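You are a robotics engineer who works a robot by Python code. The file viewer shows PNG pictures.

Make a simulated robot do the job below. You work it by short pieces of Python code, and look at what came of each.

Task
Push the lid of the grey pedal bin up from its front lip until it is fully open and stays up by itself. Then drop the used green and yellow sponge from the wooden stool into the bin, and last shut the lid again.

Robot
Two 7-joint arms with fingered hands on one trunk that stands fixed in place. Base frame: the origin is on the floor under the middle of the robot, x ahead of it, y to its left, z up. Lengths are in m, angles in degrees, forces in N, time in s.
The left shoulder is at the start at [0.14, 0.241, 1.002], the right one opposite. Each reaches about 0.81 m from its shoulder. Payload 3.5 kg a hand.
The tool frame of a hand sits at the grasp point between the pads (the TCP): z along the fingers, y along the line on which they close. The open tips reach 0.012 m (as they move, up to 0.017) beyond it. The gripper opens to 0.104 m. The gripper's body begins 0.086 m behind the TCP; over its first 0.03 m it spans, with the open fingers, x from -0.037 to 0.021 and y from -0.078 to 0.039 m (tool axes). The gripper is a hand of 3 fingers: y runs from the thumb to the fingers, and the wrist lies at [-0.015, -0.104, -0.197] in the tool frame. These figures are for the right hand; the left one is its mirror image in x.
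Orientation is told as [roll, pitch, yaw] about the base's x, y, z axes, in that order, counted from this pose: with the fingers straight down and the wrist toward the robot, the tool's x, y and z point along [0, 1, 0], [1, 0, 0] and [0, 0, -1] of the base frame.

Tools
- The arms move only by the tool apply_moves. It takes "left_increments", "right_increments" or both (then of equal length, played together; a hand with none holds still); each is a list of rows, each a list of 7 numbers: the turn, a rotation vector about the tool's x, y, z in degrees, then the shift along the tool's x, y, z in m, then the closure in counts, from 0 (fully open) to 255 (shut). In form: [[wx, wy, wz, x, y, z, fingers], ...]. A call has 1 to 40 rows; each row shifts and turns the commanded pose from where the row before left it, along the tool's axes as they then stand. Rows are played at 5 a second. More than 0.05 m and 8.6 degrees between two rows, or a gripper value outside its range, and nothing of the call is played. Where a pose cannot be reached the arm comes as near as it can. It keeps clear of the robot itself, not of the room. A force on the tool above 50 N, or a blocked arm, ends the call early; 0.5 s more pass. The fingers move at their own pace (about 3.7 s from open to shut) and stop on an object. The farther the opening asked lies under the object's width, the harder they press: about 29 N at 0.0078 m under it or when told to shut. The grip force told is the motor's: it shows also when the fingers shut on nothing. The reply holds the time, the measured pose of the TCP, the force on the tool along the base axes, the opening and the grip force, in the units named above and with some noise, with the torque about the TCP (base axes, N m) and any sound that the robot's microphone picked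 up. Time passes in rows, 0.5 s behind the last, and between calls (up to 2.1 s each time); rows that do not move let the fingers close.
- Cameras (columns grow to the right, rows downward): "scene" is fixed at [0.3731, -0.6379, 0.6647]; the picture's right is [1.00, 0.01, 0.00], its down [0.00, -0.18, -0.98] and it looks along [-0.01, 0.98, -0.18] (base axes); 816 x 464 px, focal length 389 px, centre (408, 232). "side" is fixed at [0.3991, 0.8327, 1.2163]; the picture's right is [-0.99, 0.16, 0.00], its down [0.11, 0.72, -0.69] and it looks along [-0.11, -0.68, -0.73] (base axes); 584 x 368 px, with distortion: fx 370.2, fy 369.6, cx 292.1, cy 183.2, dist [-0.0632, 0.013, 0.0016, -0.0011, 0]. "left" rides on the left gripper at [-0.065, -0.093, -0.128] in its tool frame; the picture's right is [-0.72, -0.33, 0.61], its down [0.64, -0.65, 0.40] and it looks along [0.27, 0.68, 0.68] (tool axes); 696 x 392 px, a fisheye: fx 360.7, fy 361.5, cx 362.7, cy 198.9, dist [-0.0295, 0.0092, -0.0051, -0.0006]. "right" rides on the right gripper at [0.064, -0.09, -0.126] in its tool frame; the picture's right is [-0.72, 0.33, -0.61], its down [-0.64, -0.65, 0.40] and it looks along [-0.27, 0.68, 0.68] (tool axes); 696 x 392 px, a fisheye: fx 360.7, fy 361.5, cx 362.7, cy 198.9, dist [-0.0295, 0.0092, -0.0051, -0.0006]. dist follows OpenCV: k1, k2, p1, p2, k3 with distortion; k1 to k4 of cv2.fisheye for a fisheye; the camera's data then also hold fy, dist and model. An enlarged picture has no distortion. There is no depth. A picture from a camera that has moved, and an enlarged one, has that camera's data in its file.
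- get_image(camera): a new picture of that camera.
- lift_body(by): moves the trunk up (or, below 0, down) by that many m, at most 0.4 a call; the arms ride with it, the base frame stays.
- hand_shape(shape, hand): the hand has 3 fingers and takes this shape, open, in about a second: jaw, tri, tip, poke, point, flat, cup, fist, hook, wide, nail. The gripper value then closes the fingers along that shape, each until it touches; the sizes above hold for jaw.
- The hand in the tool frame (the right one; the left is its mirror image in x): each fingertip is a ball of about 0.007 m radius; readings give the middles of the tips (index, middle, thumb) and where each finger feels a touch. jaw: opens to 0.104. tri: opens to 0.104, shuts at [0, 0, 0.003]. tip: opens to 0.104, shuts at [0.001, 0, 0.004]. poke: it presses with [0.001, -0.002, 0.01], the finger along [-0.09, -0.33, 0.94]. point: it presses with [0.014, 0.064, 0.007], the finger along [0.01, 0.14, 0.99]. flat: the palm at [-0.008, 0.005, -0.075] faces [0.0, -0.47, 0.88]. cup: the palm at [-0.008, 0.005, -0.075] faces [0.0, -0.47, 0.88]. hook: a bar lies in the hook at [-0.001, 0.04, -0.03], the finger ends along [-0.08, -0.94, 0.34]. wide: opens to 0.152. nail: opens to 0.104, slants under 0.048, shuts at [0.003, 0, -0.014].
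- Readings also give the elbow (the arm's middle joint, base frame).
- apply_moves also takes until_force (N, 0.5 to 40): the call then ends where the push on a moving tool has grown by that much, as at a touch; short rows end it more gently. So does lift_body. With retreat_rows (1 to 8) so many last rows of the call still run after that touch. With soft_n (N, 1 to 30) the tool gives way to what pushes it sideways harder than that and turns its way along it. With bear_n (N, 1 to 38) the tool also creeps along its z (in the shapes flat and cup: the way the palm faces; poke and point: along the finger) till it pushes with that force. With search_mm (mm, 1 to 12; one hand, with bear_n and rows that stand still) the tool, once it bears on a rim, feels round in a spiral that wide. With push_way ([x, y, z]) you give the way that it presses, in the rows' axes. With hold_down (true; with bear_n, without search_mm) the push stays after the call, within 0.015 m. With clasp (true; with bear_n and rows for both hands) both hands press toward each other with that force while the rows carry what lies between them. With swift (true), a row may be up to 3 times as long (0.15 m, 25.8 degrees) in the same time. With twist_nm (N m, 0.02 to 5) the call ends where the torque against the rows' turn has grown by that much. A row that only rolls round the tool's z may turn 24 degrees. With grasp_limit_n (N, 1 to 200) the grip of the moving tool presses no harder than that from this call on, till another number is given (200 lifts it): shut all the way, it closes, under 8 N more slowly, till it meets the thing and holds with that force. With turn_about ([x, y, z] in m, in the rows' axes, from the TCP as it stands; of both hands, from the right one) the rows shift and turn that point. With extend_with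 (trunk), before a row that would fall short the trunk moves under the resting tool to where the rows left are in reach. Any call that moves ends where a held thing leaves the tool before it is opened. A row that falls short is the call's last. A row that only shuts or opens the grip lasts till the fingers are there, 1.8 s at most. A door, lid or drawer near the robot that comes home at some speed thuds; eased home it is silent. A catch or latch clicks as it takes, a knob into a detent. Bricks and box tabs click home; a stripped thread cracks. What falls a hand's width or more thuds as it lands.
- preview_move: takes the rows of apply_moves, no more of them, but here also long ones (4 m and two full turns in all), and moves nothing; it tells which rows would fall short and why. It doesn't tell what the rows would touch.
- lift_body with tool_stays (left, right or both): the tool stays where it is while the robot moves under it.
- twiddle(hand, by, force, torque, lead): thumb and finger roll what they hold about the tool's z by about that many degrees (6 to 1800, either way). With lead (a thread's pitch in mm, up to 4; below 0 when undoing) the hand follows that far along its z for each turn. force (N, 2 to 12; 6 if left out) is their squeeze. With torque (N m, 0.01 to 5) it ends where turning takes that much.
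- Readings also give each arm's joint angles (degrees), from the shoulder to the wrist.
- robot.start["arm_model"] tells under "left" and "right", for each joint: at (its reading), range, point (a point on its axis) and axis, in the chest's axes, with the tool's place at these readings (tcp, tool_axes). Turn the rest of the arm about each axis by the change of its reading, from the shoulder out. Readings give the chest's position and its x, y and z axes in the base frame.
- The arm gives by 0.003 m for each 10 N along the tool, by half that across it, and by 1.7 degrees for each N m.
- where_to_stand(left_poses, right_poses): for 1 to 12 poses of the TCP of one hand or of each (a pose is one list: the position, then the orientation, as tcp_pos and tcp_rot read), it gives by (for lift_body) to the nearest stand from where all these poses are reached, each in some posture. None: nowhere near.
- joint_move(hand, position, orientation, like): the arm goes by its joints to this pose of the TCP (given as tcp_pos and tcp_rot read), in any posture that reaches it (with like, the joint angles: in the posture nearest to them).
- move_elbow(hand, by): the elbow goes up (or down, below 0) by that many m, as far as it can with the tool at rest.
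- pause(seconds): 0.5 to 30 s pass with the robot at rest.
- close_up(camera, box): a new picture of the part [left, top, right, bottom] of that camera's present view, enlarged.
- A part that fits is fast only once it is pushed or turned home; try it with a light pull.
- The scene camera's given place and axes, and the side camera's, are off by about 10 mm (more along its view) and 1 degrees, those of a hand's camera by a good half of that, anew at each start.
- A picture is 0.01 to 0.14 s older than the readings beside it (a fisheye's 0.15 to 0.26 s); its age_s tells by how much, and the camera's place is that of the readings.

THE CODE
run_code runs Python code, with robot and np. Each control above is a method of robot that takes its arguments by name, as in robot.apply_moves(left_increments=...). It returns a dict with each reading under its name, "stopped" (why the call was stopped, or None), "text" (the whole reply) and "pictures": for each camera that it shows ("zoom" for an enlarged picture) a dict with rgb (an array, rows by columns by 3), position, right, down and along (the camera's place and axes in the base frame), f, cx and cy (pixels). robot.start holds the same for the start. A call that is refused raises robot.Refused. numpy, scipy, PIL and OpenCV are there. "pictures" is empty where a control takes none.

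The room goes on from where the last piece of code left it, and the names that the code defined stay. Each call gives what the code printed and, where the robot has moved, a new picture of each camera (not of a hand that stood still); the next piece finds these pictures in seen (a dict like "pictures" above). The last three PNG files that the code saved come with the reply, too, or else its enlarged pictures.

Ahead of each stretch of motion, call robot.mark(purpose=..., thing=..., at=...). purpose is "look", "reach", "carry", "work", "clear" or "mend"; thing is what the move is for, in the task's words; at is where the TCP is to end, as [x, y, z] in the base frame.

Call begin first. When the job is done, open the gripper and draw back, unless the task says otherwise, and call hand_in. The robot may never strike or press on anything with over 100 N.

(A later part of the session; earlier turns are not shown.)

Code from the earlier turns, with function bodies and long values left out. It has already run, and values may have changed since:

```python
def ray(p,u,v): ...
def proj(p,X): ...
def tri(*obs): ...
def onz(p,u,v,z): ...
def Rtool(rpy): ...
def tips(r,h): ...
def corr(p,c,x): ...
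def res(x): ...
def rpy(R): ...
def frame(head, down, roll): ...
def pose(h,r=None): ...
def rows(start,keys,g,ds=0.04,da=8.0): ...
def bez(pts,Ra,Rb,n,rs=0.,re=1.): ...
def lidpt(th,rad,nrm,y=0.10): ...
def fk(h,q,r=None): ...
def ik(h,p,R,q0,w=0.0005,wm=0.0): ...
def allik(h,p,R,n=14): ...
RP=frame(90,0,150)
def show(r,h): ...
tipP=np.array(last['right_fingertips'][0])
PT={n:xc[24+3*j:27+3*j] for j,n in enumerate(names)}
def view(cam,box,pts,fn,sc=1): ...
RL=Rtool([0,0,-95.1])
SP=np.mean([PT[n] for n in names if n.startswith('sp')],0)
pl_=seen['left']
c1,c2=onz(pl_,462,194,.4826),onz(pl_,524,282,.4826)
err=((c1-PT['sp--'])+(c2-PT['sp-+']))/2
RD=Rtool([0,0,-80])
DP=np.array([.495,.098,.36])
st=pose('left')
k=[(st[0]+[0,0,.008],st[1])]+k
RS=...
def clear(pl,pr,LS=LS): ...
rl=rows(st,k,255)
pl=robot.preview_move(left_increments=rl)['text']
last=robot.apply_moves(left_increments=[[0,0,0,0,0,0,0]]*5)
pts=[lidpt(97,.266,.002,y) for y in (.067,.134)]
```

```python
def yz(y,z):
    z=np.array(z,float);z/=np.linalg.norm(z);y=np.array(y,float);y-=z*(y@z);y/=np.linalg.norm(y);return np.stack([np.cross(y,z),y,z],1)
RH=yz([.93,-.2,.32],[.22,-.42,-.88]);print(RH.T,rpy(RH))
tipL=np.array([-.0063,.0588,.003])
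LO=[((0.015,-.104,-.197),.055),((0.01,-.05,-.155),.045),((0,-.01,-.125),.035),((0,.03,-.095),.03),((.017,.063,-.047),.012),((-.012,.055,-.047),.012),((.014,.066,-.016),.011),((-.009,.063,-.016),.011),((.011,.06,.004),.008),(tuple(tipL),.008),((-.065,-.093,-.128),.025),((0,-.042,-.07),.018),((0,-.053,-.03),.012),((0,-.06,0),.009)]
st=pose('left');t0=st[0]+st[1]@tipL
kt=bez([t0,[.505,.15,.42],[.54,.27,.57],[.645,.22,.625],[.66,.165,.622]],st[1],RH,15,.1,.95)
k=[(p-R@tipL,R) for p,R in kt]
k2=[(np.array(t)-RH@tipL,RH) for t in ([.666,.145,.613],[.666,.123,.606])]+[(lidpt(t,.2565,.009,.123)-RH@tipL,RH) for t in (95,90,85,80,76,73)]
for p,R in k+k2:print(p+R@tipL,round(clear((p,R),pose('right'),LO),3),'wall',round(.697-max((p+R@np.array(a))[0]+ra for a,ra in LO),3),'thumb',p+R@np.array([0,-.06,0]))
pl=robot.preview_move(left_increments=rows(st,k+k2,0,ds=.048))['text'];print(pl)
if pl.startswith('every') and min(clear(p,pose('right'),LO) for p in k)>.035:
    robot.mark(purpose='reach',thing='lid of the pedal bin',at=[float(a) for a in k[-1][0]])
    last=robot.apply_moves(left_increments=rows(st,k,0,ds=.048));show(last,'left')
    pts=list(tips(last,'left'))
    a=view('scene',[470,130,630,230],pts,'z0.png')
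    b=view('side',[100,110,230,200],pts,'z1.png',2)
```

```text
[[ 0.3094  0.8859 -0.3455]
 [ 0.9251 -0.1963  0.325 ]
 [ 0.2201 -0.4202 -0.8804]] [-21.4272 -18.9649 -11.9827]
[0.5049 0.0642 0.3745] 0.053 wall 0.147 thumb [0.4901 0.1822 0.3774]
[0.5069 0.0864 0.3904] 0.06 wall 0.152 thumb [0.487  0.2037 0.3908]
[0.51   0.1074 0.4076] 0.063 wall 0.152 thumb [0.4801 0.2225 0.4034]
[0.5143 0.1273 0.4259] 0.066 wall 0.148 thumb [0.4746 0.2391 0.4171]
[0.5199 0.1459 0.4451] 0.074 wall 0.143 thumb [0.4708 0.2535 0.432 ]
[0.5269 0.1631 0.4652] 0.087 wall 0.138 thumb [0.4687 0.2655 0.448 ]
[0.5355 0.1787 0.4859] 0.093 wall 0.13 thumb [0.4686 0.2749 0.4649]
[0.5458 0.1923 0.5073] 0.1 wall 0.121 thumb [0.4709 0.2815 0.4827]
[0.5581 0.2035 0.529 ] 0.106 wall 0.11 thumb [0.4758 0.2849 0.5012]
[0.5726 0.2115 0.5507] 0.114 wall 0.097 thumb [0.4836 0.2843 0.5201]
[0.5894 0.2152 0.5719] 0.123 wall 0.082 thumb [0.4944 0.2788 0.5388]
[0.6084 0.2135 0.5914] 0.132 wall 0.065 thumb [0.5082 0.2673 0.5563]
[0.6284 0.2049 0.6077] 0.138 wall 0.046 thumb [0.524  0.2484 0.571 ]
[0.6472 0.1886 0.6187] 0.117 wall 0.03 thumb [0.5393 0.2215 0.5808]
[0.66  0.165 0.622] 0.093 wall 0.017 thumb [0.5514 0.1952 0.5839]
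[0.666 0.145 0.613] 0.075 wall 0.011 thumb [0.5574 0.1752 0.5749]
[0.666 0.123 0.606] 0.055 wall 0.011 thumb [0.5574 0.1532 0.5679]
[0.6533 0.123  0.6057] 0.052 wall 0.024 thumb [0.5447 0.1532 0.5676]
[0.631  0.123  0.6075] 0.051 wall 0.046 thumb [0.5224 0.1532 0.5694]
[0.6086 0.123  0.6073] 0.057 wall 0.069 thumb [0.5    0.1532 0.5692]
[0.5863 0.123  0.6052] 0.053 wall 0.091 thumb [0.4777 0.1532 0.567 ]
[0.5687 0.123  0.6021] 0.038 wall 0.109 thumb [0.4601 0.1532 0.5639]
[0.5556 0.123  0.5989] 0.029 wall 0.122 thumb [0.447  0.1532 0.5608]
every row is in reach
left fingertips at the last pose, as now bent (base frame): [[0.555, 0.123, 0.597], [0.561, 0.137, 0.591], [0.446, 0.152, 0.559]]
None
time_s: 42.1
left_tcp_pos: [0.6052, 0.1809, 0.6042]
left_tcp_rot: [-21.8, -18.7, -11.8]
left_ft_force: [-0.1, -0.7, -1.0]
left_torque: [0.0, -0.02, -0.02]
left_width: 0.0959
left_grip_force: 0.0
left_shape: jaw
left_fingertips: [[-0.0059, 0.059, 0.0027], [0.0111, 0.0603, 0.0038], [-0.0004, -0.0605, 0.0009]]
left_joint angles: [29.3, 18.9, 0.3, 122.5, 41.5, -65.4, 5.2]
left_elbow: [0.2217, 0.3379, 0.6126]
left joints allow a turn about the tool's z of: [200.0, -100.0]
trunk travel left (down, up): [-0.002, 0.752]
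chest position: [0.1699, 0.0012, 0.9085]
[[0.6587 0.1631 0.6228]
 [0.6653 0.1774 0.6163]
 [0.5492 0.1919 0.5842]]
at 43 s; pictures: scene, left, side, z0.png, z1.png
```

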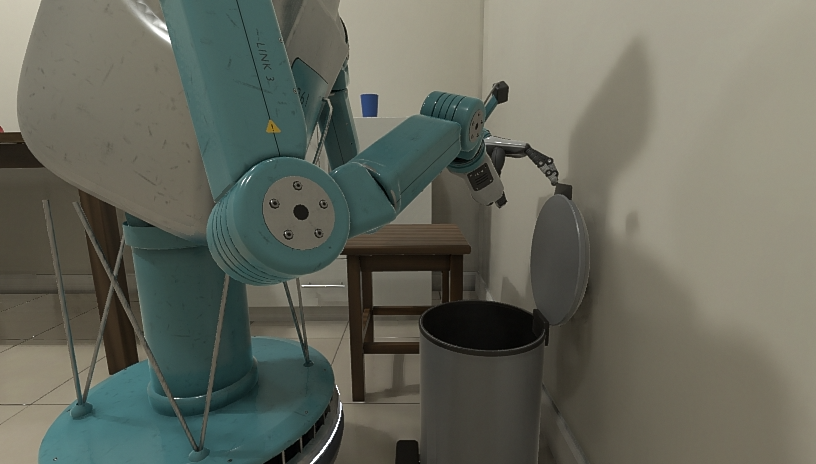

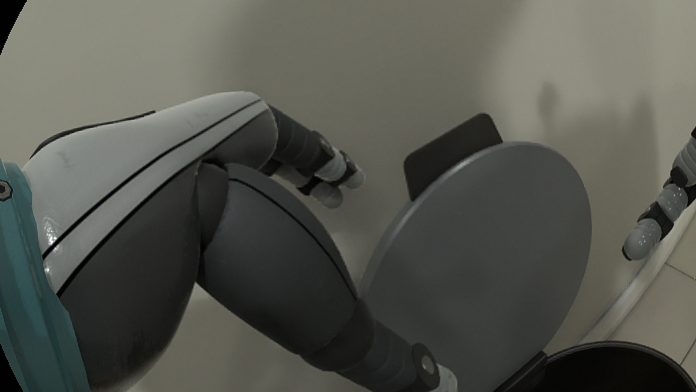

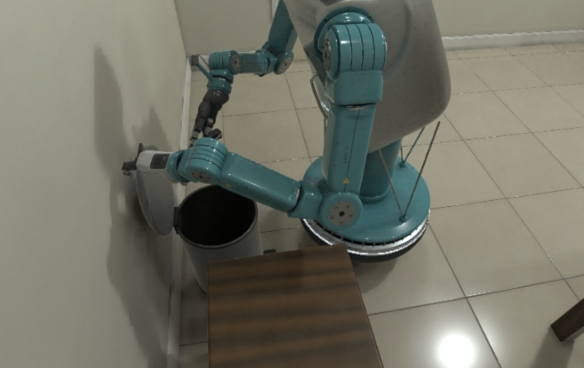

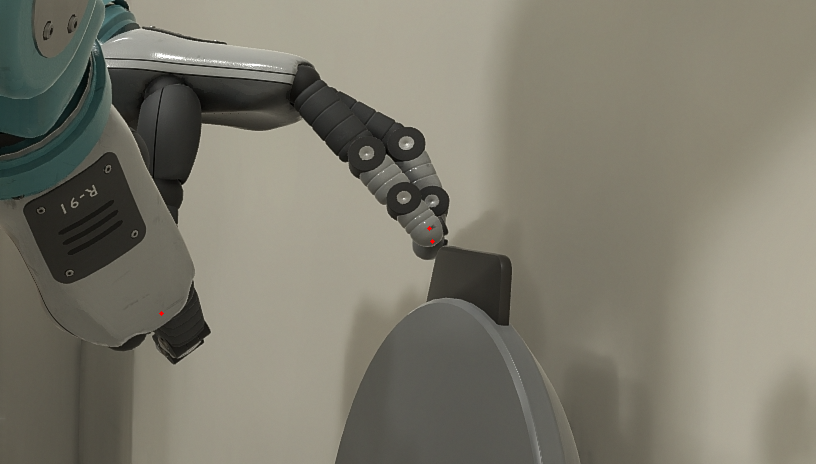

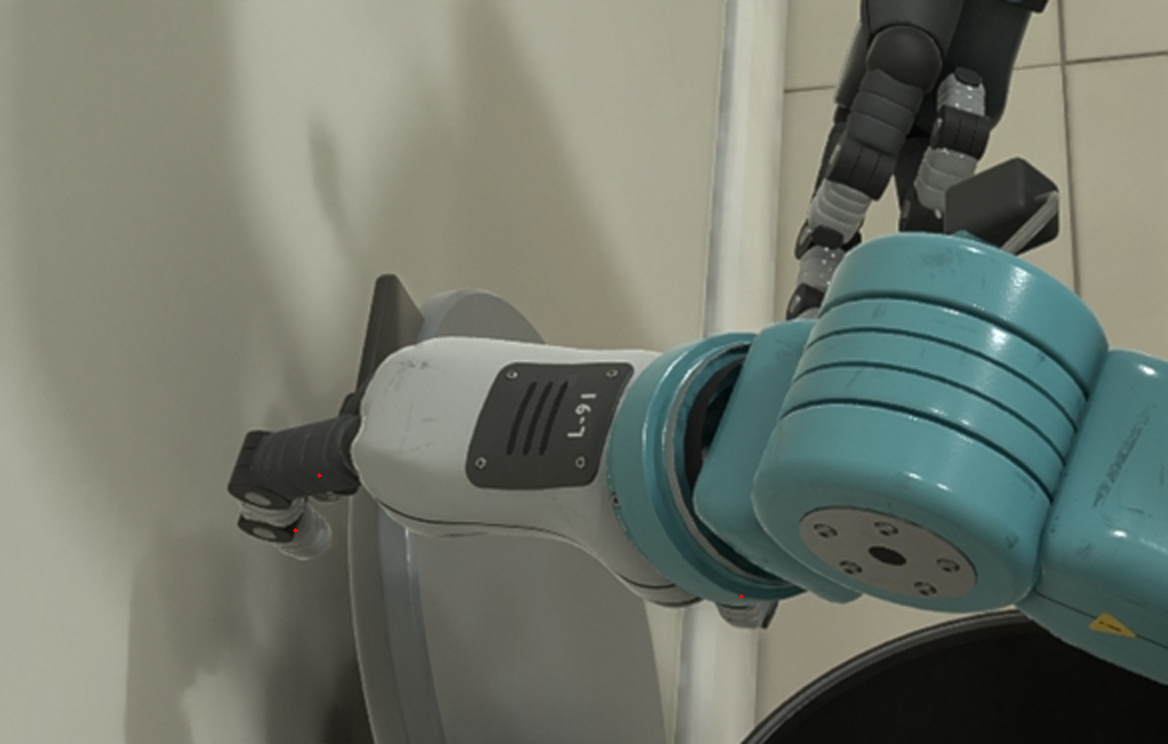

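```python
k2=[(np.array(t)-RH@tipL,RH) for t in ([.664,.156,.619],[.666,.144,.613],[.666,.131,.608],[.663,.124,.606])]+[(lidpt(t,.2565,.009,.123)-RH@tipL,RH) for t in (95.5,93,90,87,84,81,78,75.5,74)]
rl=rows(pose('left'),k2,0)
pl=robot.preview_move(left_increments=rl)['text'];print(pl)
if pl.startswith('every'):
    robot.mark(purpose='work',thing='lid of the pedal bin, to shut it',at=[float(a) for a in k2[-1][0]])
    last=robot.apply_moves(left_increments=rl);print(last['text']);print(tips(last,'left'),tips(last,'right'))
    pts=list(tips(last,'left'))+list(tips(last,'right'))
    a=view('scene',[440,150,600,250],pts,'z0.png')
    b=view('left',[290,100,490,280],[],'z1.png')
```

```text
every row is in reach
left fingertips at the last pose, as now bent (base frame): [[0.561, 0.125, 0.597], [0.567, 0.14, 0.59], [0.452, 0.155, 0.558]]
time_s: 48.2
left_tcp_pos: [0.506, 0.1428, 0.5793]
left_tcp_rot: [-21.1, -19.2, -12.0]
left_ft_force: [-0.4, 0.8, -0.1]
left_torque: [-0.01, 0.02, 0.04]
left_width: 0.0966
left_grip_force: 0.0
left_shape: jaw
left_fingertips: [[-0.0064, 0.0565, 0.0029], [0.0111, 0.0603, 0.0038], [-0.0004, -0.0605, 0.0009]]
left_joint angles: [8.2, 14.8, -2.5, 138.2, 32.0, -59.1, 5.1]
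left_elbow: [0.1113, 0.317, 0.613]
right_tcp_pos: [0.4882, 0.0874, 0.6308]
right_tcp_rot: [90.0, 59.9, 0.1]
right_ft_force: [-0.6, -0.4, -0.1]
right_torque: [0.02, 0.02, -0.03]
right_width: 0.0002
right_grip_force: 0.1
right_shape: point
right_fingertips: [[0.0128, 0.0623, -0.0001], [-0.0092, -0.0078, -0.0563], [0.0187, 0.0308, -0.0272]]
right_touch: [[0.0213, 0.0609, -0.0164], -, -]
right_joint angles: [38.5, 17.8, -44.1, 123.2, -142.1, 59.8, -52.1]
right_elbow: [0.2623, -0.312, 0.6133]
left joints allow a turn about the tool's z of: [300.0, -20.0]
trunk travel left (down, up): [-0.002, 0.752]
chest position: [0.17, 0.0011, 0.9083]
chest axes: [[0.8823, 0.0, -0.4707], [0.0, 1.0, 0.0], [0.4707, 0.0, 0.8823]]
[[0.5569 0.1248 0.5975]
 [0.566  0.1392 0.592 ]
 [0.4502 0.1539 0.5587]] [[0.5305 0.0874 0.5833]
 [0.4764 0.0311 0.6329]
 [0.5199 0.0603 0.6135]]
at 49 s; pictures: scene, right, left, side, z0.png, z1.png
```

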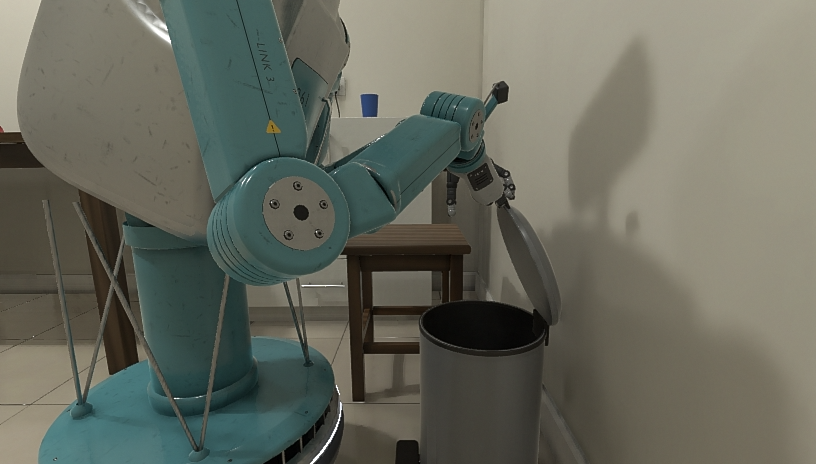

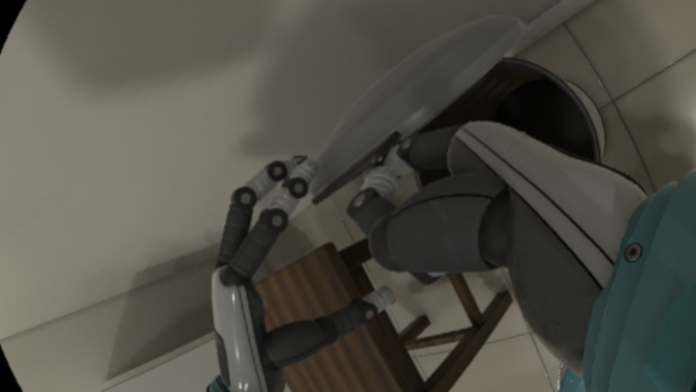

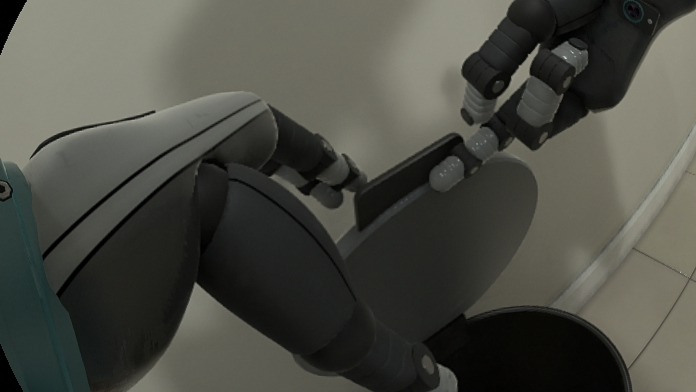

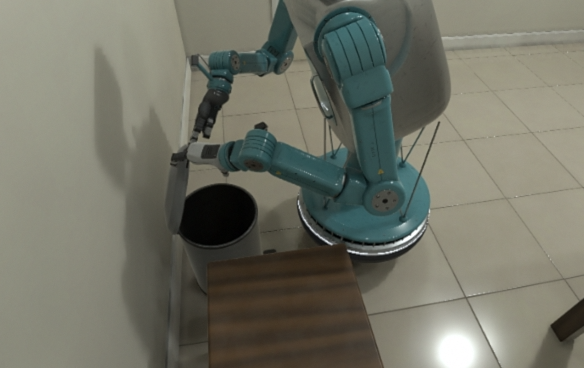

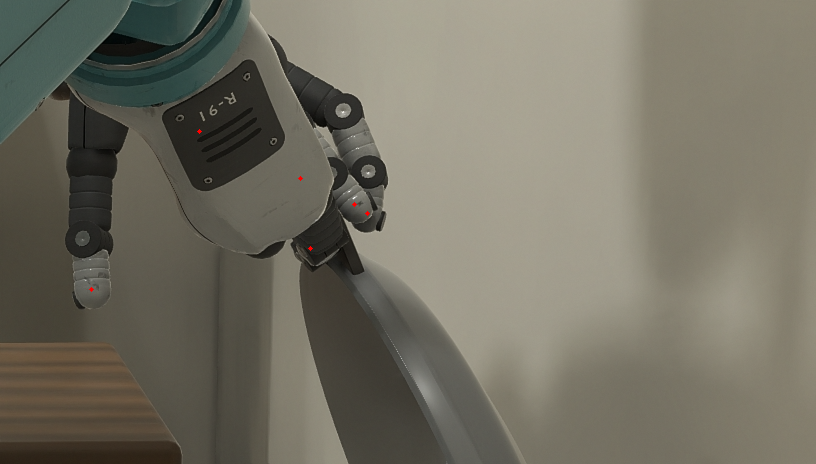

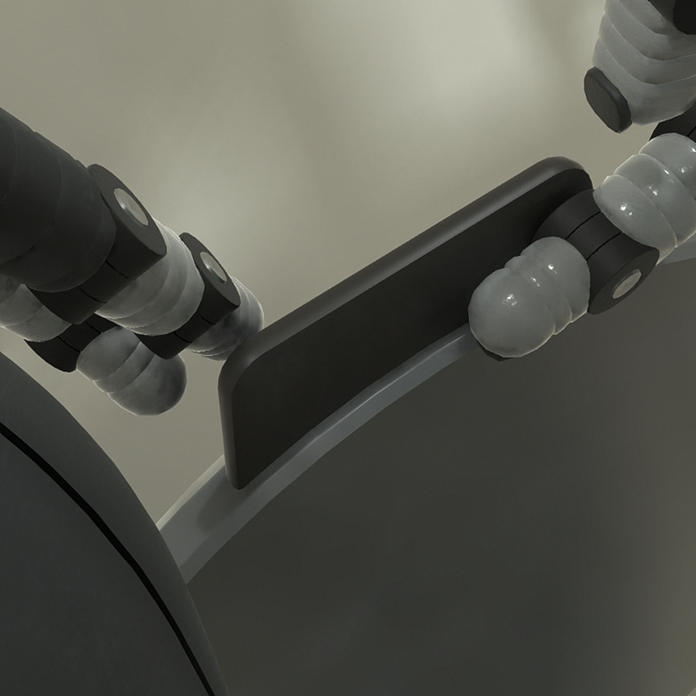

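```python
st=pose('left');EL=np.array([.48,.35,.65])
kl=bez([st[0],st[0]+[0,.04,.04],EL],st[1],st[1],6)
rl=rows(st,kl,0);pl=robot.preview_move(left_increments=rl)['text'];print(pl)
if pl.startswith('every'):
    robot.mark(purpose='clear',thing='lid of the pedal bin',at=[float(a) for a in EL])
    last=robot.apply_moves(left_increments=rl);print(last['stopped'],last['left_tcp_pos'])
    k=[(lidpt(t,.251,-.010,.088)-RP@tipP,RP) for t in (69.5,67,63.5,59.5,55,50,45,40,35,30,25,20,15.5,11.5,8,5.5,3.5,2,1,0,-1,-2)]
    rw=rows(pose('right'),k,0);pv=robot.preview_move(right_increments=rw)['text'];print(pv)
    if pv.startswith('every'):
        robot.mark(purpose='work',thing='lid of the pedal bin, lowered shut',at=[float(a) for a in k[-1][0]])
        last=robot.apply_moves(right_increments=rw[:15]);show(last,'right')
        last=robot.apply_moves(right_increments=rows(pose('right'),k[15:],0));show(last,'right')
        a=view('scene',[390,270,570,380],[PT['lip-'],PT['lip+'],PT['h-']],'z0.png')
```

```text
every row is in reach
left fingertips at the last pose, as now bent (base frame): [[0.533, 0.333, 0.667], [0.541, 0.347, 0.661], [0.426, 0.362, 0.628]]
None [0.4804, 0.3516, 0.651]
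every row is in reach
right fingertips at the last pose, as now bent (base frame): [[0.371, 0.087, 0.332], [0.317, 0.03, 0.382], [0.36, 0.06, 0.362]]
None
time_s: 56.9
right_tcp_pos: [0.3272, 0.0871, 0.4228]
right_tcp_rot: [90.1, 59.9, 0.2]
right_ft_force: [-0.4, -0.3, -0.2]
right_torque: [0.04, 0.07, -0.03]
right_width: 0.0959
right_grip_force: 0.0
right_shape: point
right_fingertips: [[0.0139, 0.0624, -0.0004], [-0.0092, -0.0078, -0.0563], [0.0187, 0.0308, -0.0272]]
right_touch: [[0.0176, 0.0532, -0.0233], -, -]
right_joint angles: [11.8, 20.7, -53.6, 98.8, -144.3, 18.3, -78.3]
right_elbow: [0.1213, -0.3248, 0.6151]
right joints allow a turn about the tool's z of: [150.0, -100.0]
trunk travel left (down, up): [-0.002, 0.752]
chest position: [0.1694, -0.0001, 0.9082]
[[0.3705 0.0868 0.3758]
 [0.3154 0.0308 0.4249]
 [0.3589 0.06   0.4055]]
None
time_s: 58.8
right_tcp_pos: [0.3309, 0.0886, 0.3818]
right_tcp_rot: [90.1, 59.9, 0.2]
right_ft_force: [-0.6, 0.6, 0.5]
right_torque: [-0.01, -0.02, -0.02]
right_width: 0.0
right_grip_force: 0.0
right_shape: point
right_fingertips: [[0.0139, 0.0624, -0.0004], [-0.0092, -0.0078, -0.0563], [0.0187, 0.0292, -0.0271]]
right_touch: [-, -, [0.0155, 0.0364, -0.0192]]
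right_joint angles: [19.6, 20.5, -62.3, 86.5, -136.5, 8.0, -80.3]
right_elbow: [0.1586, -0.3211, 0.6062]
right joints allow a turn about the tool's z of: [120.0, -70.0]
trunk travel left (down, up): [-0.002, 0.752]
chest position: [0.1694, -0.0001, 0.9082]
[[0.3742 0.0883 0.3348]
 [0.3191 0.0323 0.3839]
 [0.3618 0.0616 0.3659]]
at 59 s; pictures: scene, right, left, side, z0.png
```

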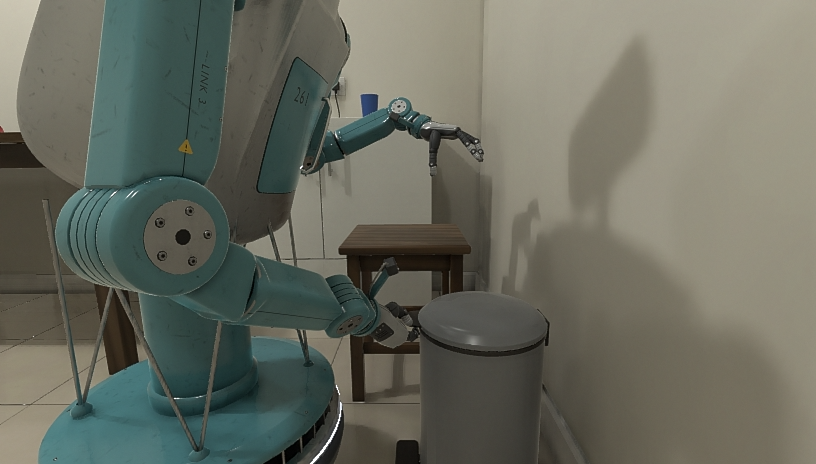

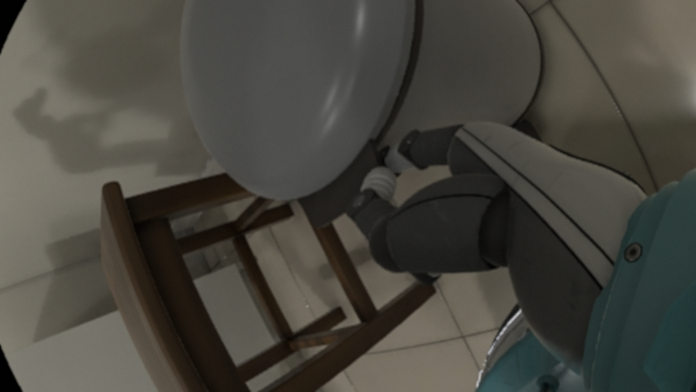

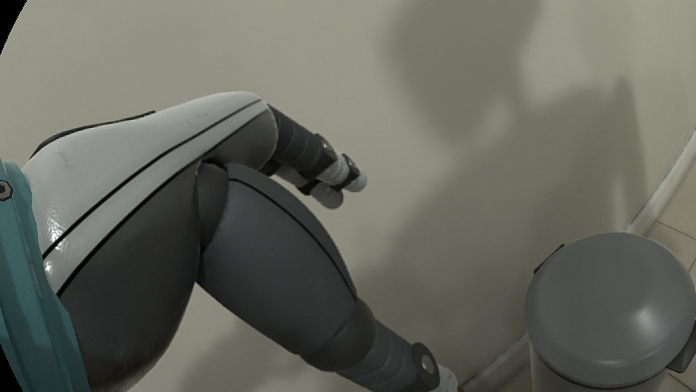

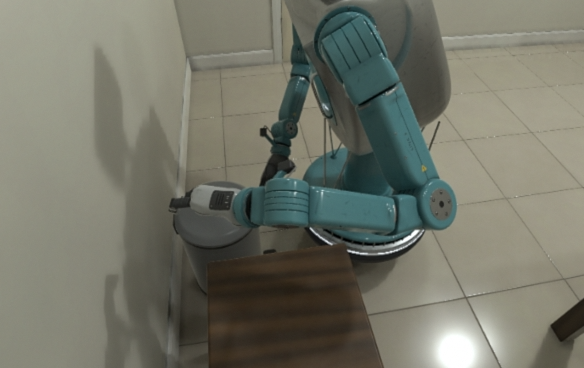

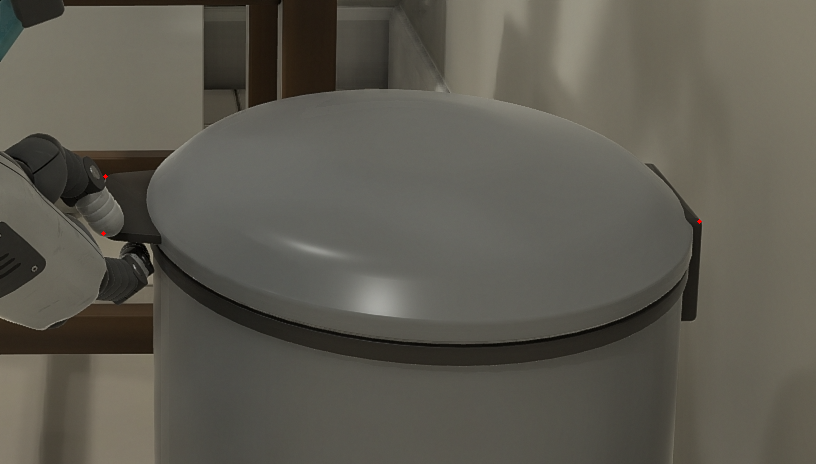

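```python
st=pose('right');ER=np.array([.335,-.10,.52])
p1=st[0]+[-.003,-.012,.001];p2=st[0]+[-.007,-.04,.002]
k=[(p1,RP),(p2,RP)]+bez([p2,p2+[-.005,-.08,.0],ER],RP,RP,6)
rw=rows(st,k,0);pv=robot.preview_move(right_increments=rw)['text'];print(pv)
if pv.startswith('every'):
    robot.mark(purpose='clear',thing='lid of the pedal bin',at=[float(a) for a in ER])
    last=robot.apply_moves(right_increments=rw);show(last,'right')
    last=robot.hand_shape(shape='jaw',hand='right');print(last['text'])
    a=view('scene',[390,270,570,380],[PT['lip-'],PT['lip+'],PT['h-']],'z0.png')
```

```text
every row is in reach
right fingertips at the last pose, as now bent (base frame): [[0.378, -0.1, 0.472], [0.323, -0.157, 0.521], [0.365, -0.127, 0.502]]
None
time_s: 63.5
right_tcp_pos: [0.3326, -0.098, 0.5201]
right_tcp_rot: [88.9, 60.3, -0.9]
right_ft_force: [-0.4, -0.1, -0.5]
right_torque: [0.05, 0.02, -0.04]
right_width: 0.0961
right_grip_force: 0.0
right_shape: point
right_fingertips: [[0.0139, 0.0624, -0.0004], [-0.0092, -0.0078, -0.0563], [0.0181, 0.0309, -0.0268]]
right_joint angles: [11.0, 65.4, -52.2, 127.0, -125.6, 6.2, -72.3]
right_elbow: [0.1624, -0.5073, 0.7557]
right joints allow a turn about the tool's z of: [350.0, -150.0]
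trunk travel left (down, up): [-0.002, 0.752]
chest position: [0.1694, -0.0001, 0.9081]
[[ 0.3756 -0.0988  0.4728]
 [ 0.3208 -0.1543  0.5229]
 [ 0.3637 -0.1249  0.5025]]
time_s: 64.5
left_tcp_pos: [0.4806, 0.3512, 0.6509]
left_tcp_rot: [-21.1, -19.1, -12.0]
left_ft_force: [0.0, 0.8, 0.5]
left_torque: [0.0, -0.01, 0.03]
left_width: 0.0966
left_grip_force: 0.1
left_shape: jaw
left_fingertips: [[-0.0064, 0.0565, 0.0029], [0.0111, 0.0603, 0.0038], [-0.0004, -0.0605, 0.0009]]
left_joint angles: [-2.9, 35.3, 42.2, 129.8, 84.5, -64.1, -12.0]
left_elbow: [0.0815, 0.431, 0.6869]
right_tcp_pos: [0.3326, -0.0975, 0.5198]
right_tcp_rot: [89.5, 60.3, -0.6]
right_ft_force: [0.3, -0.2, 0.4]
right_torque: [-0.03, -0.02, 0.0]
right_width: 0.095
right_grip_force: 0.0
right_shape: jaw
right_fingertips: [[0.0062, 0.0562, 0.0031], [-0.0105, 0.0502, 0.004], [0.0012, -0.0558, 0.003]]
right_joint angles: [11.4, 65.4, -52.8, 126.8, -125.4, 5.9, -72.5]
right_elbow: [0.1637, -0.5041, 0.7534]
trunk travel left (down, up): [-0.002, 0.752]
chest position: [0.1694, -0.0001, 0.9082]
chest axes: [[0.8829, 0.0, -0.4695], [0.0, 1.0, 0.0], [0.4695, 0.0, 0.8829]]
at 65 s; pictures: scene, right, side, z0.png
```

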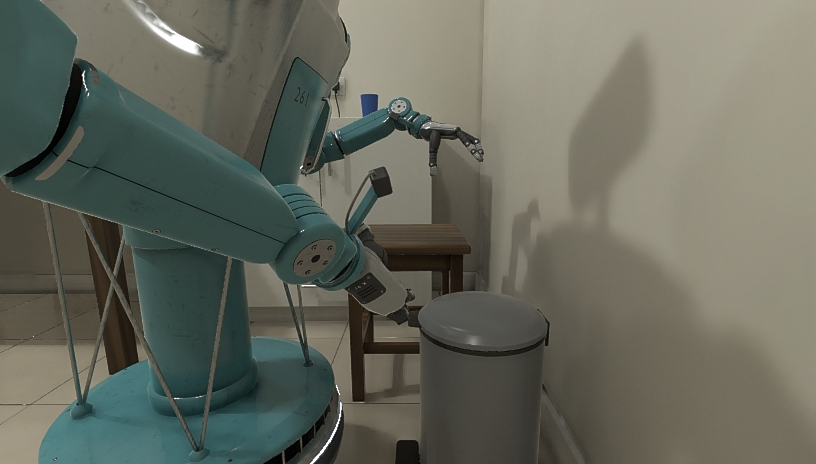

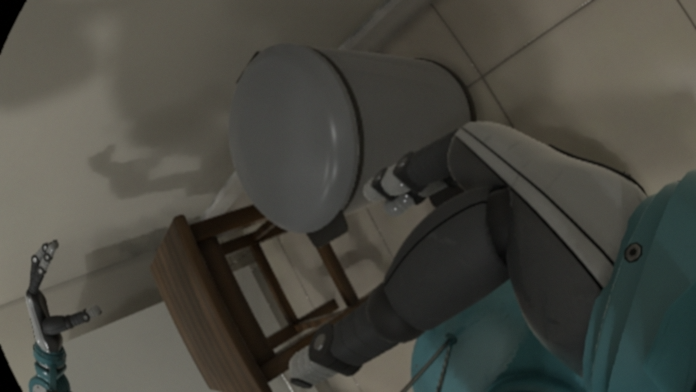

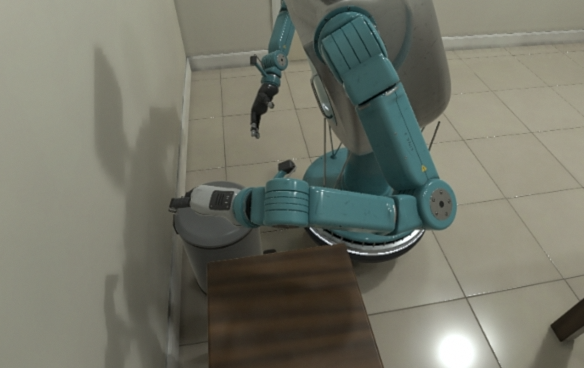

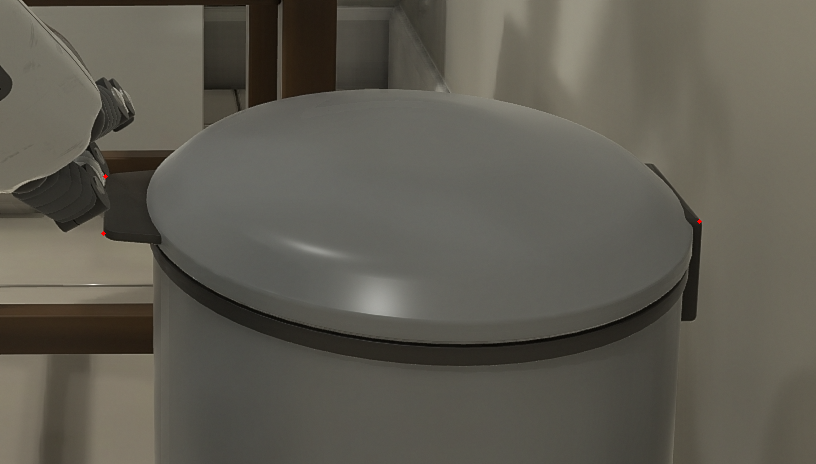

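Request:
hand_in()

```text
Handed in.
```

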